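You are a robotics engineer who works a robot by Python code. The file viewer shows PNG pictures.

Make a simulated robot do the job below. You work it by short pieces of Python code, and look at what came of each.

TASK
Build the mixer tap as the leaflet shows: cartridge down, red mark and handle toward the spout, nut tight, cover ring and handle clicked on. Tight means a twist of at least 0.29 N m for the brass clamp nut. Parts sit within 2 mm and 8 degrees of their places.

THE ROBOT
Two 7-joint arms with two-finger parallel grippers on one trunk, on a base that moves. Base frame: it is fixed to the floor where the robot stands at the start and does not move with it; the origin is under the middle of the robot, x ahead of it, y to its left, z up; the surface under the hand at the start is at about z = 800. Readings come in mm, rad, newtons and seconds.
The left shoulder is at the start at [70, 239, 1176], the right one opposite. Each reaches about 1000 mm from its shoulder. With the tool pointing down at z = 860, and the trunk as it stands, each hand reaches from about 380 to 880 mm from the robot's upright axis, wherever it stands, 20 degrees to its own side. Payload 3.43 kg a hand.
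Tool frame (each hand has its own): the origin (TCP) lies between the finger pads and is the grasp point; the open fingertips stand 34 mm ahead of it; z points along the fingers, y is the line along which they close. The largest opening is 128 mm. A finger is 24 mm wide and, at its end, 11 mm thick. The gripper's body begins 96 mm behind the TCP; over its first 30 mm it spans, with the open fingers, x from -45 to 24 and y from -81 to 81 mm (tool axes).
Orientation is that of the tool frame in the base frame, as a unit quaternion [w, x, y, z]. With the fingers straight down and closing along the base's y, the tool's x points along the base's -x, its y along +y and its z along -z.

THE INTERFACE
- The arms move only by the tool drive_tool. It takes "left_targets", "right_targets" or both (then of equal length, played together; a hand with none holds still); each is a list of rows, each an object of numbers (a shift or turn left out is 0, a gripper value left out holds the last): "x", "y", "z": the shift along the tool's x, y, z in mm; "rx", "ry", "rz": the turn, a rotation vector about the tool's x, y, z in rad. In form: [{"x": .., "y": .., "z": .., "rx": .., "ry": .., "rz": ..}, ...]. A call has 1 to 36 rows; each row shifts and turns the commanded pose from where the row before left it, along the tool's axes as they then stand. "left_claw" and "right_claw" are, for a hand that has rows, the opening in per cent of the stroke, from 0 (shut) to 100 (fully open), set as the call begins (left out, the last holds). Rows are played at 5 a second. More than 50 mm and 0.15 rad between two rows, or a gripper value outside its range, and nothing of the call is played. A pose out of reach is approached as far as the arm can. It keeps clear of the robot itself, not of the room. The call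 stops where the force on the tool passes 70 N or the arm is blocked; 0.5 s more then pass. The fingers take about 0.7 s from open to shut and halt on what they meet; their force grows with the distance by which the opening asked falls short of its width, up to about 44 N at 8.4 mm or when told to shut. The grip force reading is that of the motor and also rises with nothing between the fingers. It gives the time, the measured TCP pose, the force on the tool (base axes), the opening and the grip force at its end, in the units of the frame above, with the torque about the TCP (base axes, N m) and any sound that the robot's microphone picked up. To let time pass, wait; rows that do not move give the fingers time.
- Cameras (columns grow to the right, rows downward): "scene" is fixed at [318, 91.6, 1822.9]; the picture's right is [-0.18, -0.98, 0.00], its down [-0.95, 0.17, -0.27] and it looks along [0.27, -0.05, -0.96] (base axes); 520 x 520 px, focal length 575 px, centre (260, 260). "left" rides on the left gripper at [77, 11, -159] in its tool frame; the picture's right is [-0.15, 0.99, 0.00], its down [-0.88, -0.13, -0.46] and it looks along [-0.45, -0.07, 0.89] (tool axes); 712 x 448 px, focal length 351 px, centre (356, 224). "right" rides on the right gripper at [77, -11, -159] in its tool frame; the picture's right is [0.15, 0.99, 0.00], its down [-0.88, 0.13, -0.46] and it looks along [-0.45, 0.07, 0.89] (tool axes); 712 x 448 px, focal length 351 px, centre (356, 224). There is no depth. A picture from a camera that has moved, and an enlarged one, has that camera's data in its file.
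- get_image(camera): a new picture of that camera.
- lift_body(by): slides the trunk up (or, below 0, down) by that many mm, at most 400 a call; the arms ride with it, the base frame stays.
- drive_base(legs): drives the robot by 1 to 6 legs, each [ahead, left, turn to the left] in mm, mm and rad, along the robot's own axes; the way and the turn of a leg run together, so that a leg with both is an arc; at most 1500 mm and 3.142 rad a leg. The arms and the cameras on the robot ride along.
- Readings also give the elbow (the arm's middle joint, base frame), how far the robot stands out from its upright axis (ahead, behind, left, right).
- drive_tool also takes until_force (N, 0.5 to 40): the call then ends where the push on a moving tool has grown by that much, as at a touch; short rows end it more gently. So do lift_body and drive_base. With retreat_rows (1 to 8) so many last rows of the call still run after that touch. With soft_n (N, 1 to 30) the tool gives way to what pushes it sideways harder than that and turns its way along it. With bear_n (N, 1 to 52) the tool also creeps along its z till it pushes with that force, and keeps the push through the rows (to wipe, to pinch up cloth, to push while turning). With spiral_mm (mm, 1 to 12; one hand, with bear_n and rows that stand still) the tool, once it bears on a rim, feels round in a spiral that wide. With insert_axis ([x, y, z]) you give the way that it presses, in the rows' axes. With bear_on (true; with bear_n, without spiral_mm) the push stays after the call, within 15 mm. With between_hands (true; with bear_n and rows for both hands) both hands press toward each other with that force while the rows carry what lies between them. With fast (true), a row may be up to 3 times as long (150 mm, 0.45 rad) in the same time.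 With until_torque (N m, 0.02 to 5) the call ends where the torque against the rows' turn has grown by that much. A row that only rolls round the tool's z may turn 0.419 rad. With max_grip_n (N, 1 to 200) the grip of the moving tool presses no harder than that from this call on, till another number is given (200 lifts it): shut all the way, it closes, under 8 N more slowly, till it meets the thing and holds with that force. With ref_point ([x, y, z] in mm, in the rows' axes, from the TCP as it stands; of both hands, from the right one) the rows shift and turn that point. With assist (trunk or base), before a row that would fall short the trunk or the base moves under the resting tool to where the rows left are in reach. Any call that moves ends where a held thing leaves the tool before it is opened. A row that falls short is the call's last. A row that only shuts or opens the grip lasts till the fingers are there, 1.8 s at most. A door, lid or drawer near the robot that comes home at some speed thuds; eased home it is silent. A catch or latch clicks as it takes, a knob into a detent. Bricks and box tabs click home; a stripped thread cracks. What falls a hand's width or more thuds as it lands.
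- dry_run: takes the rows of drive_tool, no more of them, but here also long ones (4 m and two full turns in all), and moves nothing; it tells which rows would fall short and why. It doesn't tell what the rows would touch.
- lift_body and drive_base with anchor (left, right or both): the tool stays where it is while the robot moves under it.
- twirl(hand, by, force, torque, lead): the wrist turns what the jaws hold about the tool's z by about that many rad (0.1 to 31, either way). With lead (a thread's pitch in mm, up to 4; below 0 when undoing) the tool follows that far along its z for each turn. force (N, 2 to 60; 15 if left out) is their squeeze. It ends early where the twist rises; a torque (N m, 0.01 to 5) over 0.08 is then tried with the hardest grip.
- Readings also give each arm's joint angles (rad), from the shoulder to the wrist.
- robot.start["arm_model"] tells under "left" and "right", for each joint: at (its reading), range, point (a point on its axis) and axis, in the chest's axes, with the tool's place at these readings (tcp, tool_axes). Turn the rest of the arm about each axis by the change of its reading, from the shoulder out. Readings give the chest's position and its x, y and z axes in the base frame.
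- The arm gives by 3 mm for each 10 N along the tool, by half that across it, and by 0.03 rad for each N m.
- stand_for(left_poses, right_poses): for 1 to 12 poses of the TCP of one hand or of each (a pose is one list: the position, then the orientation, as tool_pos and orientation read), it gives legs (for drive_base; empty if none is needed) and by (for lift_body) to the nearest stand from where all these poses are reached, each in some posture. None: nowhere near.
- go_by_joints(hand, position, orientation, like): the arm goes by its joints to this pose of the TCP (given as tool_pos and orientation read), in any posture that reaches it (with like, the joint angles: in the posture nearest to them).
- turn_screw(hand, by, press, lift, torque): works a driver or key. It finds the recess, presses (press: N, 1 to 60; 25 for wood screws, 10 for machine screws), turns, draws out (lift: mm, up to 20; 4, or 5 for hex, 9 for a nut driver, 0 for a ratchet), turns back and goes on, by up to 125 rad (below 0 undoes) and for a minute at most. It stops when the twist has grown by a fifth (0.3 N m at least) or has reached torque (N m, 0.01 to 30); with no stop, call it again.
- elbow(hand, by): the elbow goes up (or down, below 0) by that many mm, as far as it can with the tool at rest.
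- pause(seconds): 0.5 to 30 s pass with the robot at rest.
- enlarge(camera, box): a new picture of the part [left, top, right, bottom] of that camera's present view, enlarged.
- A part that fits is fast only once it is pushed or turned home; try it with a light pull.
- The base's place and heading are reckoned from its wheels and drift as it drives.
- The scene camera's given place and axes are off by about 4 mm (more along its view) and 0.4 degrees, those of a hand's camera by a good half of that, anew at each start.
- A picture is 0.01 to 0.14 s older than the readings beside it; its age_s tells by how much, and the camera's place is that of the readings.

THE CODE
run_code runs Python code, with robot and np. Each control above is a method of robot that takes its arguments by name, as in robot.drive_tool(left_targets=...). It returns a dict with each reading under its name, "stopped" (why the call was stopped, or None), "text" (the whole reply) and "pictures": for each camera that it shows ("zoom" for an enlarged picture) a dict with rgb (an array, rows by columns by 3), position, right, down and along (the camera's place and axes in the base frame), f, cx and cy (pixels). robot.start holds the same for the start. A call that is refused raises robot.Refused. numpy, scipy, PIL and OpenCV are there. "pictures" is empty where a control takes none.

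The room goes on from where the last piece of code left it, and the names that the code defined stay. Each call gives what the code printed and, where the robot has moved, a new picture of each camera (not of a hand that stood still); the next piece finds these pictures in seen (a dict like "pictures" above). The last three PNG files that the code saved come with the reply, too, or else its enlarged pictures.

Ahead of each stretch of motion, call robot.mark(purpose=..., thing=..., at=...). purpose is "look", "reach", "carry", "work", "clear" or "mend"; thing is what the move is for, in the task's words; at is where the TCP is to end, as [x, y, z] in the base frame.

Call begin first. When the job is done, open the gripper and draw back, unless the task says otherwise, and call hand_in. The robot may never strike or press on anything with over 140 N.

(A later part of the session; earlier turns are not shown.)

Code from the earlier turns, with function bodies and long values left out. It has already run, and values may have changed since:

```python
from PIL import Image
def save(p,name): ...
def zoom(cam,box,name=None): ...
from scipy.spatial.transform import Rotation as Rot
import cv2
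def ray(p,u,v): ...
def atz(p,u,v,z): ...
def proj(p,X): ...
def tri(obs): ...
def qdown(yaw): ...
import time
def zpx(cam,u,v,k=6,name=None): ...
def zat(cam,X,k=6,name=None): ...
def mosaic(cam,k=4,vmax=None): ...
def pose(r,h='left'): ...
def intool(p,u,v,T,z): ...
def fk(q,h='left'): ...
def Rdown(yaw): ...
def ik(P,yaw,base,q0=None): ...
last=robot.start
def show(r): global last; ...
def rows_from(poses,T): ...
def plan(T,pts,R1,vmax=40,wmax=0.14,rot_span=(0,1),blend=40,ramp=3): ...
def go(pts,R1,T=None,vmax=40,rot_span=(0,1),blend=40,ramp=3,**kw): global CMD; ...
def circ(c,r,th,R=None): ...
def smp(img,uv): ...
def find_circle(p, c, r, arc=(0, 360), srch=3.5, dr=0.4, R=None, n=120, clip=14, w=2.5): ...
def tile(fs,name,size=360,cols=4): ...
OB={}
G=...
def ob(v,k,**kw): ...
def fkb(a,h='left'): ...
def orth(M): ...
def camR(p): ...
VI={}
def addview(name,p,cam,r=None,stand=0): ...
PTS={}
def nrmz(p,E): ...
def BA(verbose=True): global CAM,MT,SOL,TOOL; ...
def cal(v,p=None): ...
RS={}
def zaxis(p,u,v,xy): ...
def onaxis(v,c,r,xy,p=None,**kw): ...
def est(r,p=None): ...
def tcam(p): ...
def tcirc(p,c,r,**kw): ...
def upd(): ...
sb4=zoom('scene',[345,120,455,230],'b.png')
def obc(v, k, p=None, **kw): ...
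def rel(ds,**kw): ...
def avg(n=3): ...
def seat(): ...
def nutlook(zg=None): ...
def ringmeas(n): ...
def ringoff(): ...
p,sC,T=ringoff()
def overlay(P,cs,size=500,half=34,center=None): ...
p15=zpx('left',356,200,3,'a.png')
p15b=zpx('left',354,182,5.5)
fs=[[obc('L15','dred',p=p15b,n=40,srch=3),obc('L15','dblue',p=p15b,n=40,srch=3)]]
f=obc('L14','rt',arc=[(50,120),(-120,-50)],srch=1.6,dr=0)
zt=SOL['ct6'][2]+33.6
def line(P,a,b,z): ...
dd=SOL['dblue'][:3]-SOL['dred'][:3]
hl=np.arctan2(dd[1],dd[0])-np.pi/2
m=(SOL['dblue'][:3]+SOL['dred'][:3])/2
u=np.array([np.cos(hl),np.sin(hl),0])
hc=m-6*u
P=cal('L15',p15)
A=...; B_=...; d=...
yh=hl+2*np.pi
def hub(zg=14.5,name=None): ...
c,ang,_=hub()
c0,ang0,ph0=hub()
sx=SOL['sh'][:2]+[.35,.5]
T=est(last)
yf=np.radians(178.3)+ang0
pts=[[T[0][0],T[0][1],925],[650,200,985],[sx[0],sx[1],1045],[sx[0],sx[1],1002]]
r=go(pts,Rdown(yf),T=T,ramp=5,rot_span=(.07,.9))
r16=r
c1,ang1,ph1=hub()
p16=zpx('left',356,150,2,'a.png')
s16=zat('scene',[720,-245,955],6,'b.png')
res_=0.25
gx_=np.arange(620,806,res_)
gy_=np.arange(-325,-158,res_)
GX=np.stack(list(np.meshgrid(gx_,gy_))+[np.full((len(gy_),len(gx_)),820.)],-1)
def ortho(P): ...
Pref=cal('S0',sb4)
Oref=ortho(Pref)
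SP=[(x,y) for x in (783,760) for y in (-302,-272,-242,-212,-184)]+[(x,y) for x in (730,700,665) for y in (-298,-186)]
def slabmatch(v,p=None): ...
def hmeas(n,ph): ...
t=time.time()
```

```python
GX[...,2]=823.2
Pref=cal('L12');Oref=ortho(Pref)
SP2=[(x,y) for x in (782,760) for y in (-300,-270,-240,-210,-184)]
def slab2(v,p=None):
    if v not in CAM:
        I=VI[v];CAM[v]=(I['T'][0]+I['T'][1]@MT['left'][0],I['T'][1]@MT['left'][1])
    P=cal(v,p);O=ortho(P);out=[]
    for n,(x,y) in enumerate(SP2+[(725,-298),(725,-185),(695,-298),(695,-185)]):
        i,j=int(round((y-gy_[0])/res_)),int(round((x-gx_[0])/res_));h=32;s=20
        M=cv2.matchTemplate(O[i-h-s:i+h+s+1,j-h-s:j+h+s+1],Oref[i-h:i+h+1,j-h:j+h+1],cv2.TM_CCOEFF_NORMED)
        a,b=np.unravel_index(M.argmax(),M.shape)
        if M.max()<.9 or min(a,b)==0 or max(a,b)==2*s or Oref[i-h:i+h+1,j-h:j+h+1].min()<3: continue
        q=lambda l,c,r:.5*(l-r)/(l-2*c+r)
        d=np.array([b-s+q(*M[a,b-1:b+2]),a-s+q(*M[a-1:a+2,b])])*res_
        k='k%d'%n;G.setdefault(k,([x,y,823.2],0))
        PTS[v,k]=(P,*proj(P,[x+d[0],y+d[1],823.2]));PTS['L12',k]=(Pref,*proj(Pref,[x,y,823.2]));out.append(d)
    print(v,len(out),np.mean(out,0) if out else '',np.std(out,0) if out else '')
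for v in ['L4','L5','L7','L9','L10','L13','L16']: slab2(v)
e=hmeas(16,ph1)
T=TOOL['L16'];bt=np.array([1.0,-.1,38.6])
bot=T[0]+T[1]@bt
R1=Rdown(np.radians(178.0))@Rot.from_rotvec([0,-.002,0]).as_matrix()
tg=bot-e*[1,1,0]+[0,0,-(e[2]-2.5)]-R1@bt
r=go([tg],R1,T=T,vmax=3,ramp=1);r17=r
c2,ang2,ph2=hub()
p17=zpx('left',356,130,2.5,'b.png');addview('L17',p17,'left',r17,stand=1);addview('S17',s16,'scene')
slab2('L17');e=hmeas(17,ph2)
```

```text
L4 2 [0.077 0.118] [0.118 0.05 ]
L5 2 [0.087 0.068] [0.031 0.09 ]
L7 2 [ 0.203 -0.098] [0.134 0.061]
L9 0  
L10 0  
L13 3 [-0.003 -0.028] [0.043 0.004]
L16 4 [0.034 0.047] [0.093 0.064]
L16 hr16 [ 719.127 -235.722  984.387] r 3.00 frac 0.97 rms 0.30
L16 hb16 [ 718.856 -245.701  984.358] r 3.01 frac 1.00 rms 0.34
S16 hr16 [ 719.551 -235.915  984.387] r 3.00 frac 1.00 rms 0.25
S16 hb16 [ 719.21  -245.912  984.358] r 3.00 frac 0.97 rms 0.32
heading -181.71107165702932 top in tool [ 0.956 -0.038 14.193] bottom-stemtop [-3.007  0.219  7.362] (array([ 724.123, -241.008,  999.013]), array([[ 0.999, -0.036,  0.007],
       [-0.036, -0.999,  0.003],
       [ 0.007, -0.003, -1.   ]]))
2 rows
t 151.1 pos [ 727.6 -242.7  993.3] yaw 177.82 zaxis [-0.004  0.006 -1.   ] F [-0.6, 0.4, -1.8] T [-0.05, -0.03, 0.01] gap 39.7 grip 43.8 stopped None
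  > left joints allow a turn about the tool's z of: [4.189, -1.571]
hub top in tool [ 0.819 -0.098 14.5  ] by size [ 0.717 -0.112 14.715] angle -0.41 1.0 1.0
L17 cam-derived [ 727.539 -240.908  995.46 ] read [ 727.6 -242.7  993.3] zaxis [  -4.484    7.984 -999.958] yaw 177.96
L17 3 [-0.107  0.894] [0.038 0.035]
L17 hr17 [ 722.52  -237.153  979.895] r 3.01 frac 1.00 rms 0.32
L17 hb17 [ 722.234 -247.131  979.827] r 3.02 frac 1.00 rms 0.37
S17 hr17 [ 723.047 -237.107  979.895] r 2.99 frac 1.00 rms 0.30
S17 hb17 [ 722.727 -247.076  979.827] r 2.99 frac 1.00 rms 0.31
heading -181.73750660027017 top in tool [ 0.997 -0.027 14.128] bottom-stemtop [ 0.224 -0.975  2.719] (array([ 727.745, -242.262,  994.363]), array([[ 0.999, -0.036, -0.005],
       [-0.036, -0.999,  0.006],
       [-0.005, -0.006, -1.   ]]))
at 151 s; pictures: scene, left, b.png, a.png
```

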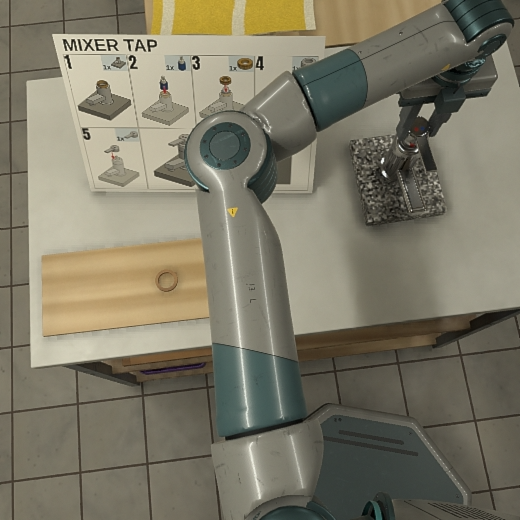

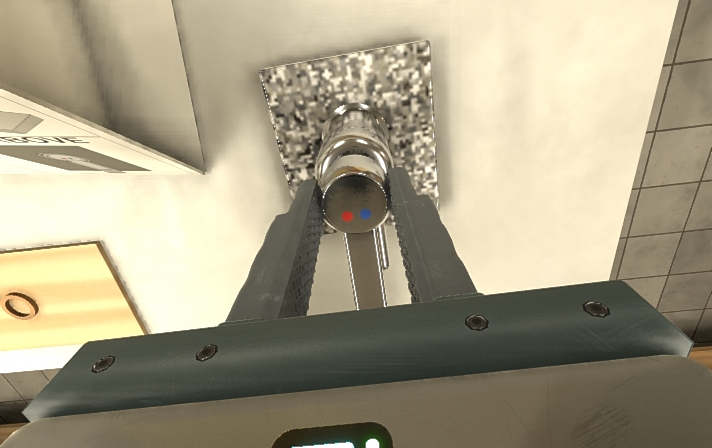

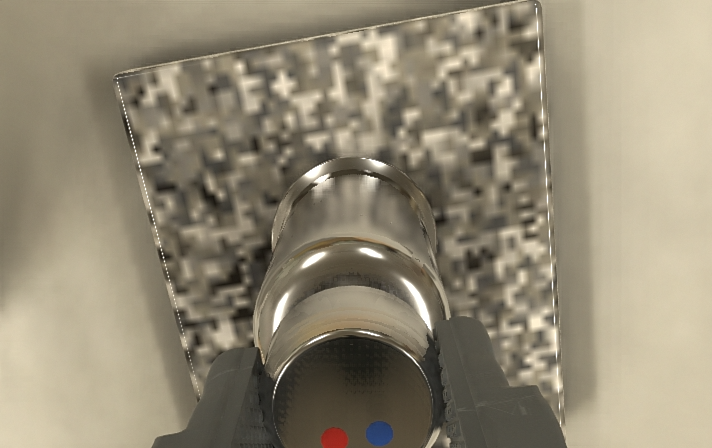

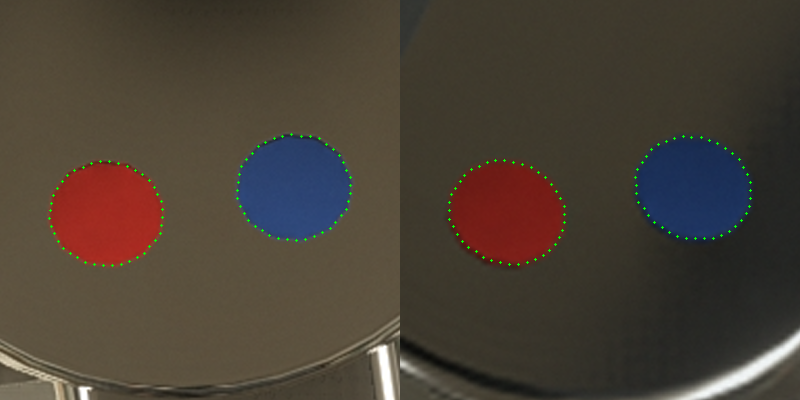

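```python
r=rel([[-.3,.9,-.5]]+[[0,0,-1.2]]*4+[[0,0,-2.5]]*9,until_force=6)
def hz(name='b.png'):
    T=est(last);s=zat('scene',[718,-245,950],6,name);P=cal('S0',s);ms=[]
    for y in (-5,5): ms.append(find_circle(P,T[0]+T[1]@(c1+[-6,y,0]),3,n=40,srch=2.5,dr=0)['c'])
    d=ms[1]-ms[0];m=(ms[0]+ms[1])/2
    X=zaxis(P,*proj(P,m),SOL['sh'][:2]+[.35-6,.5+.18]);print('dots z',X[2],'hub bottom rel shoulder',X[2]-24.3-SOL['sh'][2],'side',X[:2]-SOL['sh'][:2]-[.35-6,.68],'heading',np.degrees(np.arctan2(d[1],d[0]))+270)
hz();hub(name='a.png');
```

```text
t 154.3 pos [ 727.6 -241.8  974.8] yaw 177.94 zaxis [-0.006  0.    -1.   ] F [-0.2, 0.3, -1.2] T [-0.28, 0.07, 0.01] gap 39.7 grip 44.1 stopped stopped in row 14 (left hand): the force on the tool changed by as much as was asked; the commanded pose now lies on the row's line, as far along as the tool got
  > left joints allow a turn about the tool's z of: [4.189, -1.745]
  > heard: snap
  > stopped in row 14 (left hand): the force on the tool changed by as much as was asked; the commanded pose now lies on the row's line, as far along as the tool got
dots z 960.4866601293023 hub bottom rel shoulder 30.674359108749627 side [0.087 0.105] heading 178.38503387149672
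hub top in tool [ 0.82  -0.094 14.5  ] by size [ 0.765 -0.102 14.616] angle -0.44 1.0 1.0
at 154 s; pictures: scene, left, b.png, a.png
```

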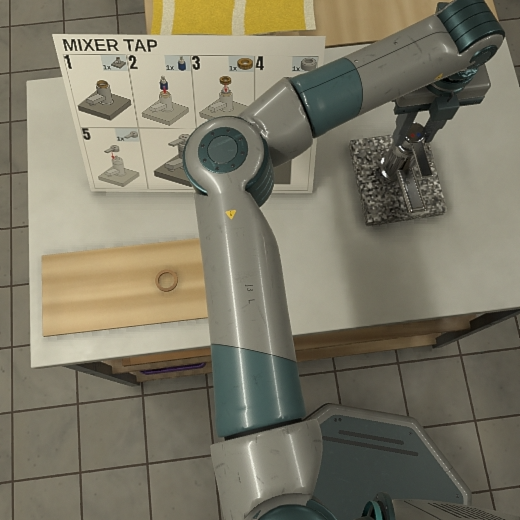

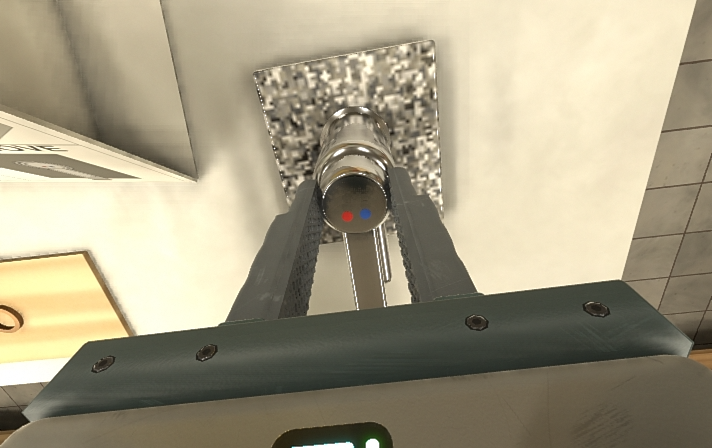

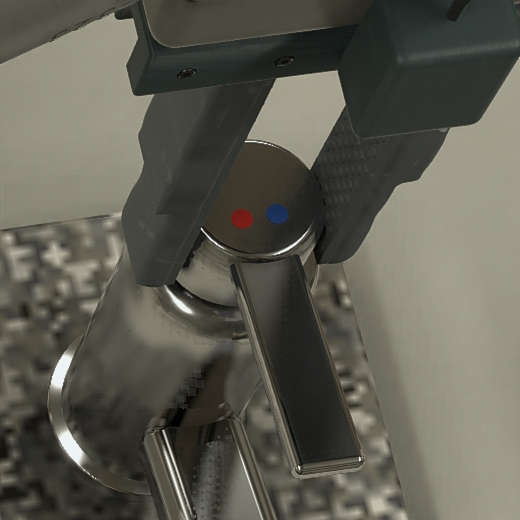

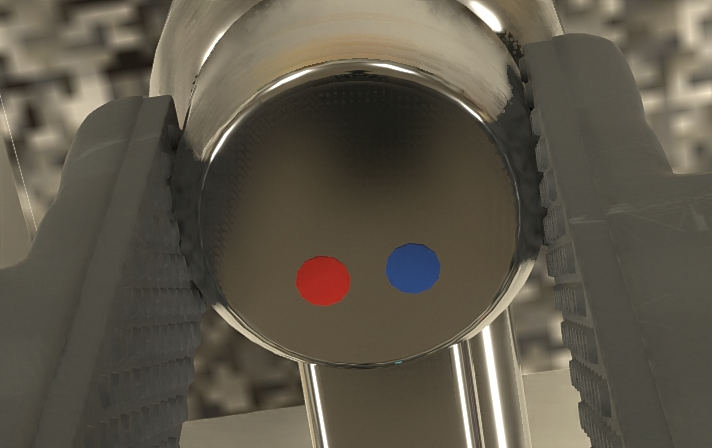

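```python
robot.mark(purpose='work',thing='handle',at=[727.6,-241.8,974.5])
r=rel([[0,0,-2.5],[0,0,-2.5],[0,0,0],[0,0,0]]);print(r.get('left_mean force'));hz()
r=rel([[0,0,3.5],[0,0,2.8],[0,0,0],[0,0,0],[0,0,0]]);print(r.get('left_mean force'));hz()
```

```text
t 155.1 pos [ 727.6 -241.8  974.8] yaw 177.94 zaxis [-0.004  0.    -1.   ] F [-0.5, 0.4, 7.7] T [-0.03, 0.07, -0.01] gap 39.7 grip 43.2 stopped None
  > left joints allow a turn about the tool's z of: [4.189, -1.745]
[0.08, 1.32, 7.11]
dots z 960.4722484822225 hub bottom rel shoulder 30.659947461669844 side [0.072 0.088] heading 178.49106240229418
t 156.2 pos [ 727.6 -241.8  974.8] yaw 177.94 zaxis [-0.006  0.    -1.   ] F [-1.7, -1.0, -6.0] T [-0.14, 0.04, -0.02] gap 39.7 grip 43.6 stopped None
  > left joints allow a turn about the tool's z of: [4.189, -1.745]
[-1.85, -0.08, -4.4]
dots z 960.5064502983848 hub bottom rel shoulder 30.69414927783214 side [0.085 0.103] heading 178.3119205008968
at 156 s; pictures: scene, b.png
```

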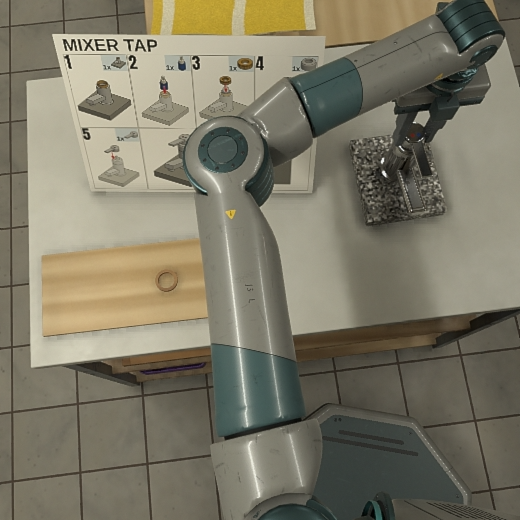

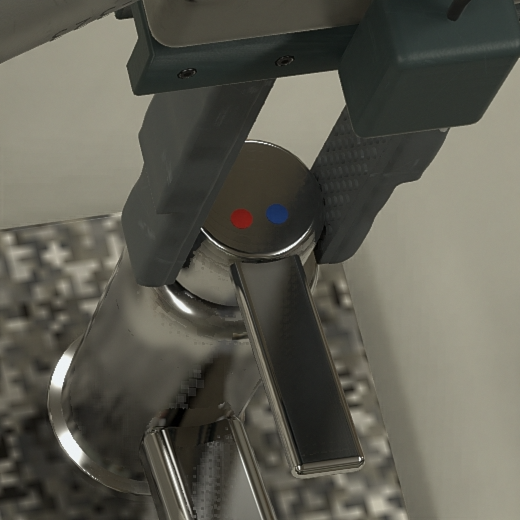

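```python
robot.mark(purpose='clear',thing='handle',at=[680,-241,1085])
r=robot.drive_tool(left_targets=[{}],left_claw=70);show(r)
T=est(last)
r=go([[T[0][0],T[0][1],1045],[680,T[0][1],1085]],T[1],T=T,vmax=25)
s=zat('scene',[718,-245,950],6,'b.png');P=cal('S0',s)
ms=[find_circle(P,[*(SOL['sh'][:2]+[.35-6,.68+y]),960.5],3,n=40,srch=2.5,dr=0)['c'] for y in (5,-5)]
d=ms[1]-ms[0];print((ms[0]+ms[1])/2-[*(SOL['sh'][:2]+[.35-6,.68]),960.5],np.degrees(np.arctan2(d[1],d[0]))+270)
zat('left',[700,-241,930],2.2,'a.png');zoom('scene',[345,120,455,230],'c.png');
```

```text
t 157.8 pos [ 727.9 -242.2  974.8] yaw 178.05 zaxis [-0.006  0.002 -1.   ] F [0.1, -0.4, 1.1] T [0.03, 0.01, 0.03] gap 89.6 grip 0.0 stopped None
  > left joints allow a turn about the tool's z of: [4.189, -1.745]
8 rows
t 159.9 pos [ 678.5 -240.2 1087.4] yaw 178.05 zaxis [-0.004  0.002 -1.   ] F [0.5, -0.6, 0.3] T [-0.01, 0.0, -0.02] gap 89.6 grip 0.1 stopped None
  > left joints allow a turn about the tool's z of: [4.363, -1.571]
[0.953 1.578 0.   ] 171.57435870119065
at 160 s; pictures: scene, left, b.png, a.png, c.png
```

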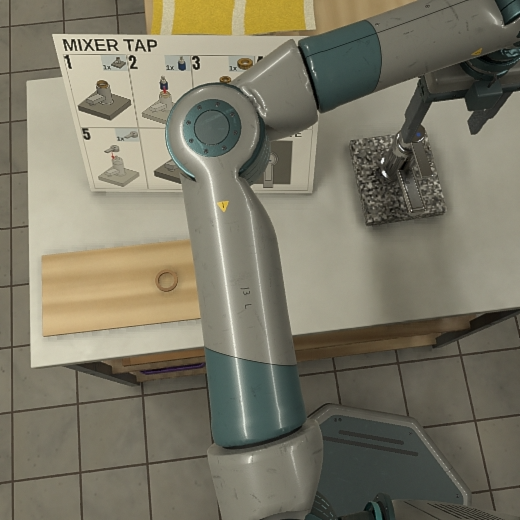

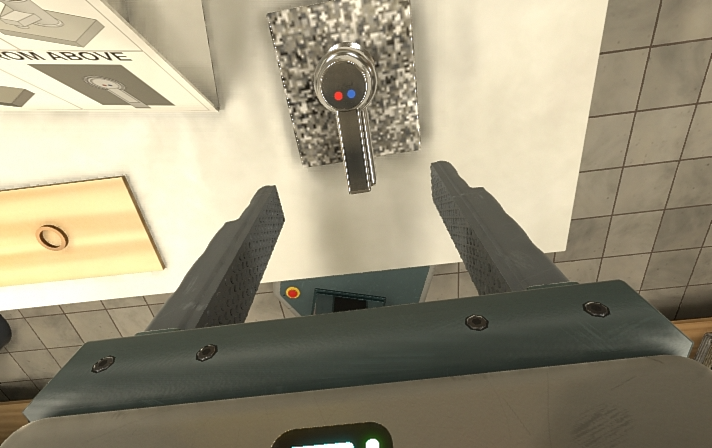

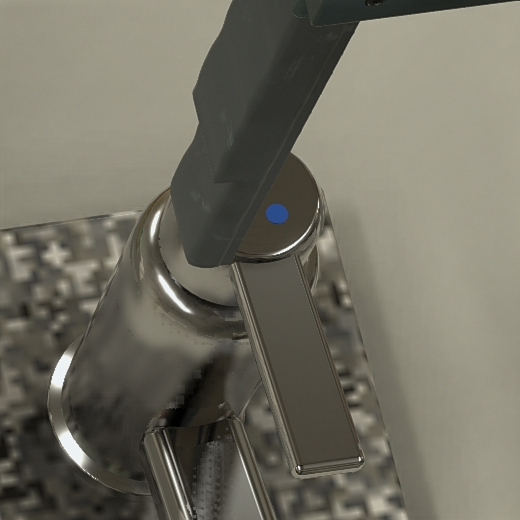

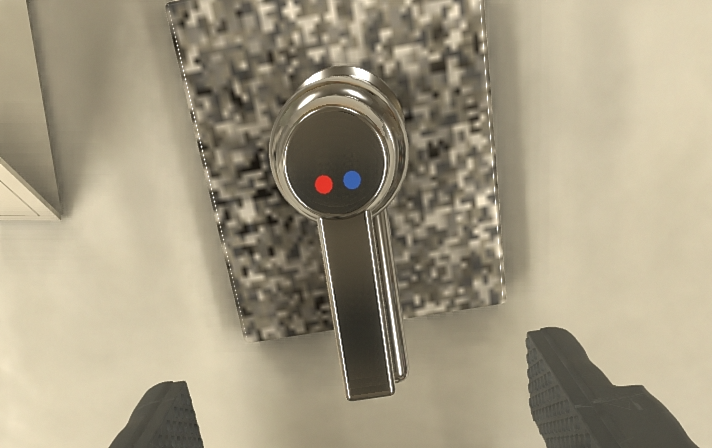

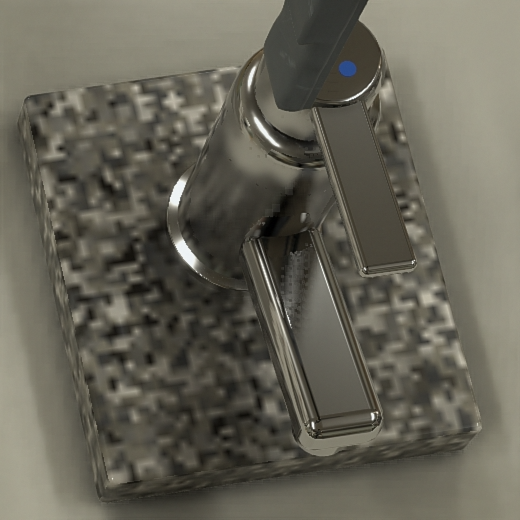

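```python
p=zpx('left',345,94,6)
ms=[find_circle(p,atz(p,*proj(p,atz(seen['left'],u,v,960.5)),960.5),3,n=40,srch=1.5,dr=0) for u,v in [(338,96),(351,93.5)]]
d=ms[1]['c']-ms[0]['c'];print('lever heading',np.degrees(np.arctan2(d[1],d[0]))+270,'spout 178.6',[m['frac'] for m in ms])
```

```text
lever heading 178.16566962258747 spout 178.6 [np.float64(1.0), np.float64(1.0)]
at 160 s; pictures: 364_zoom.png
```

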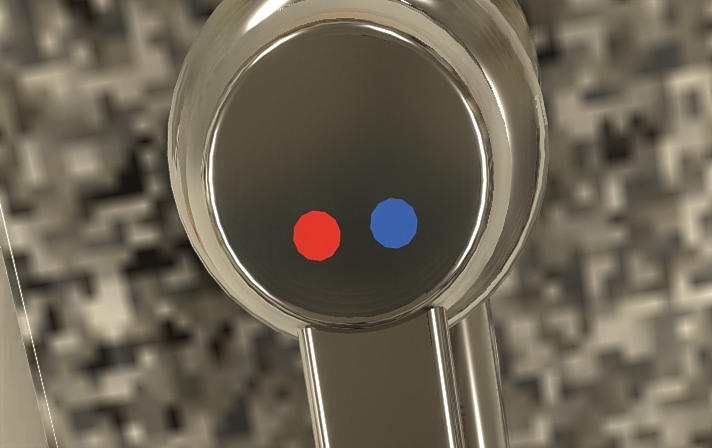

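Request:
hand_in()

```text
Handed in.
```

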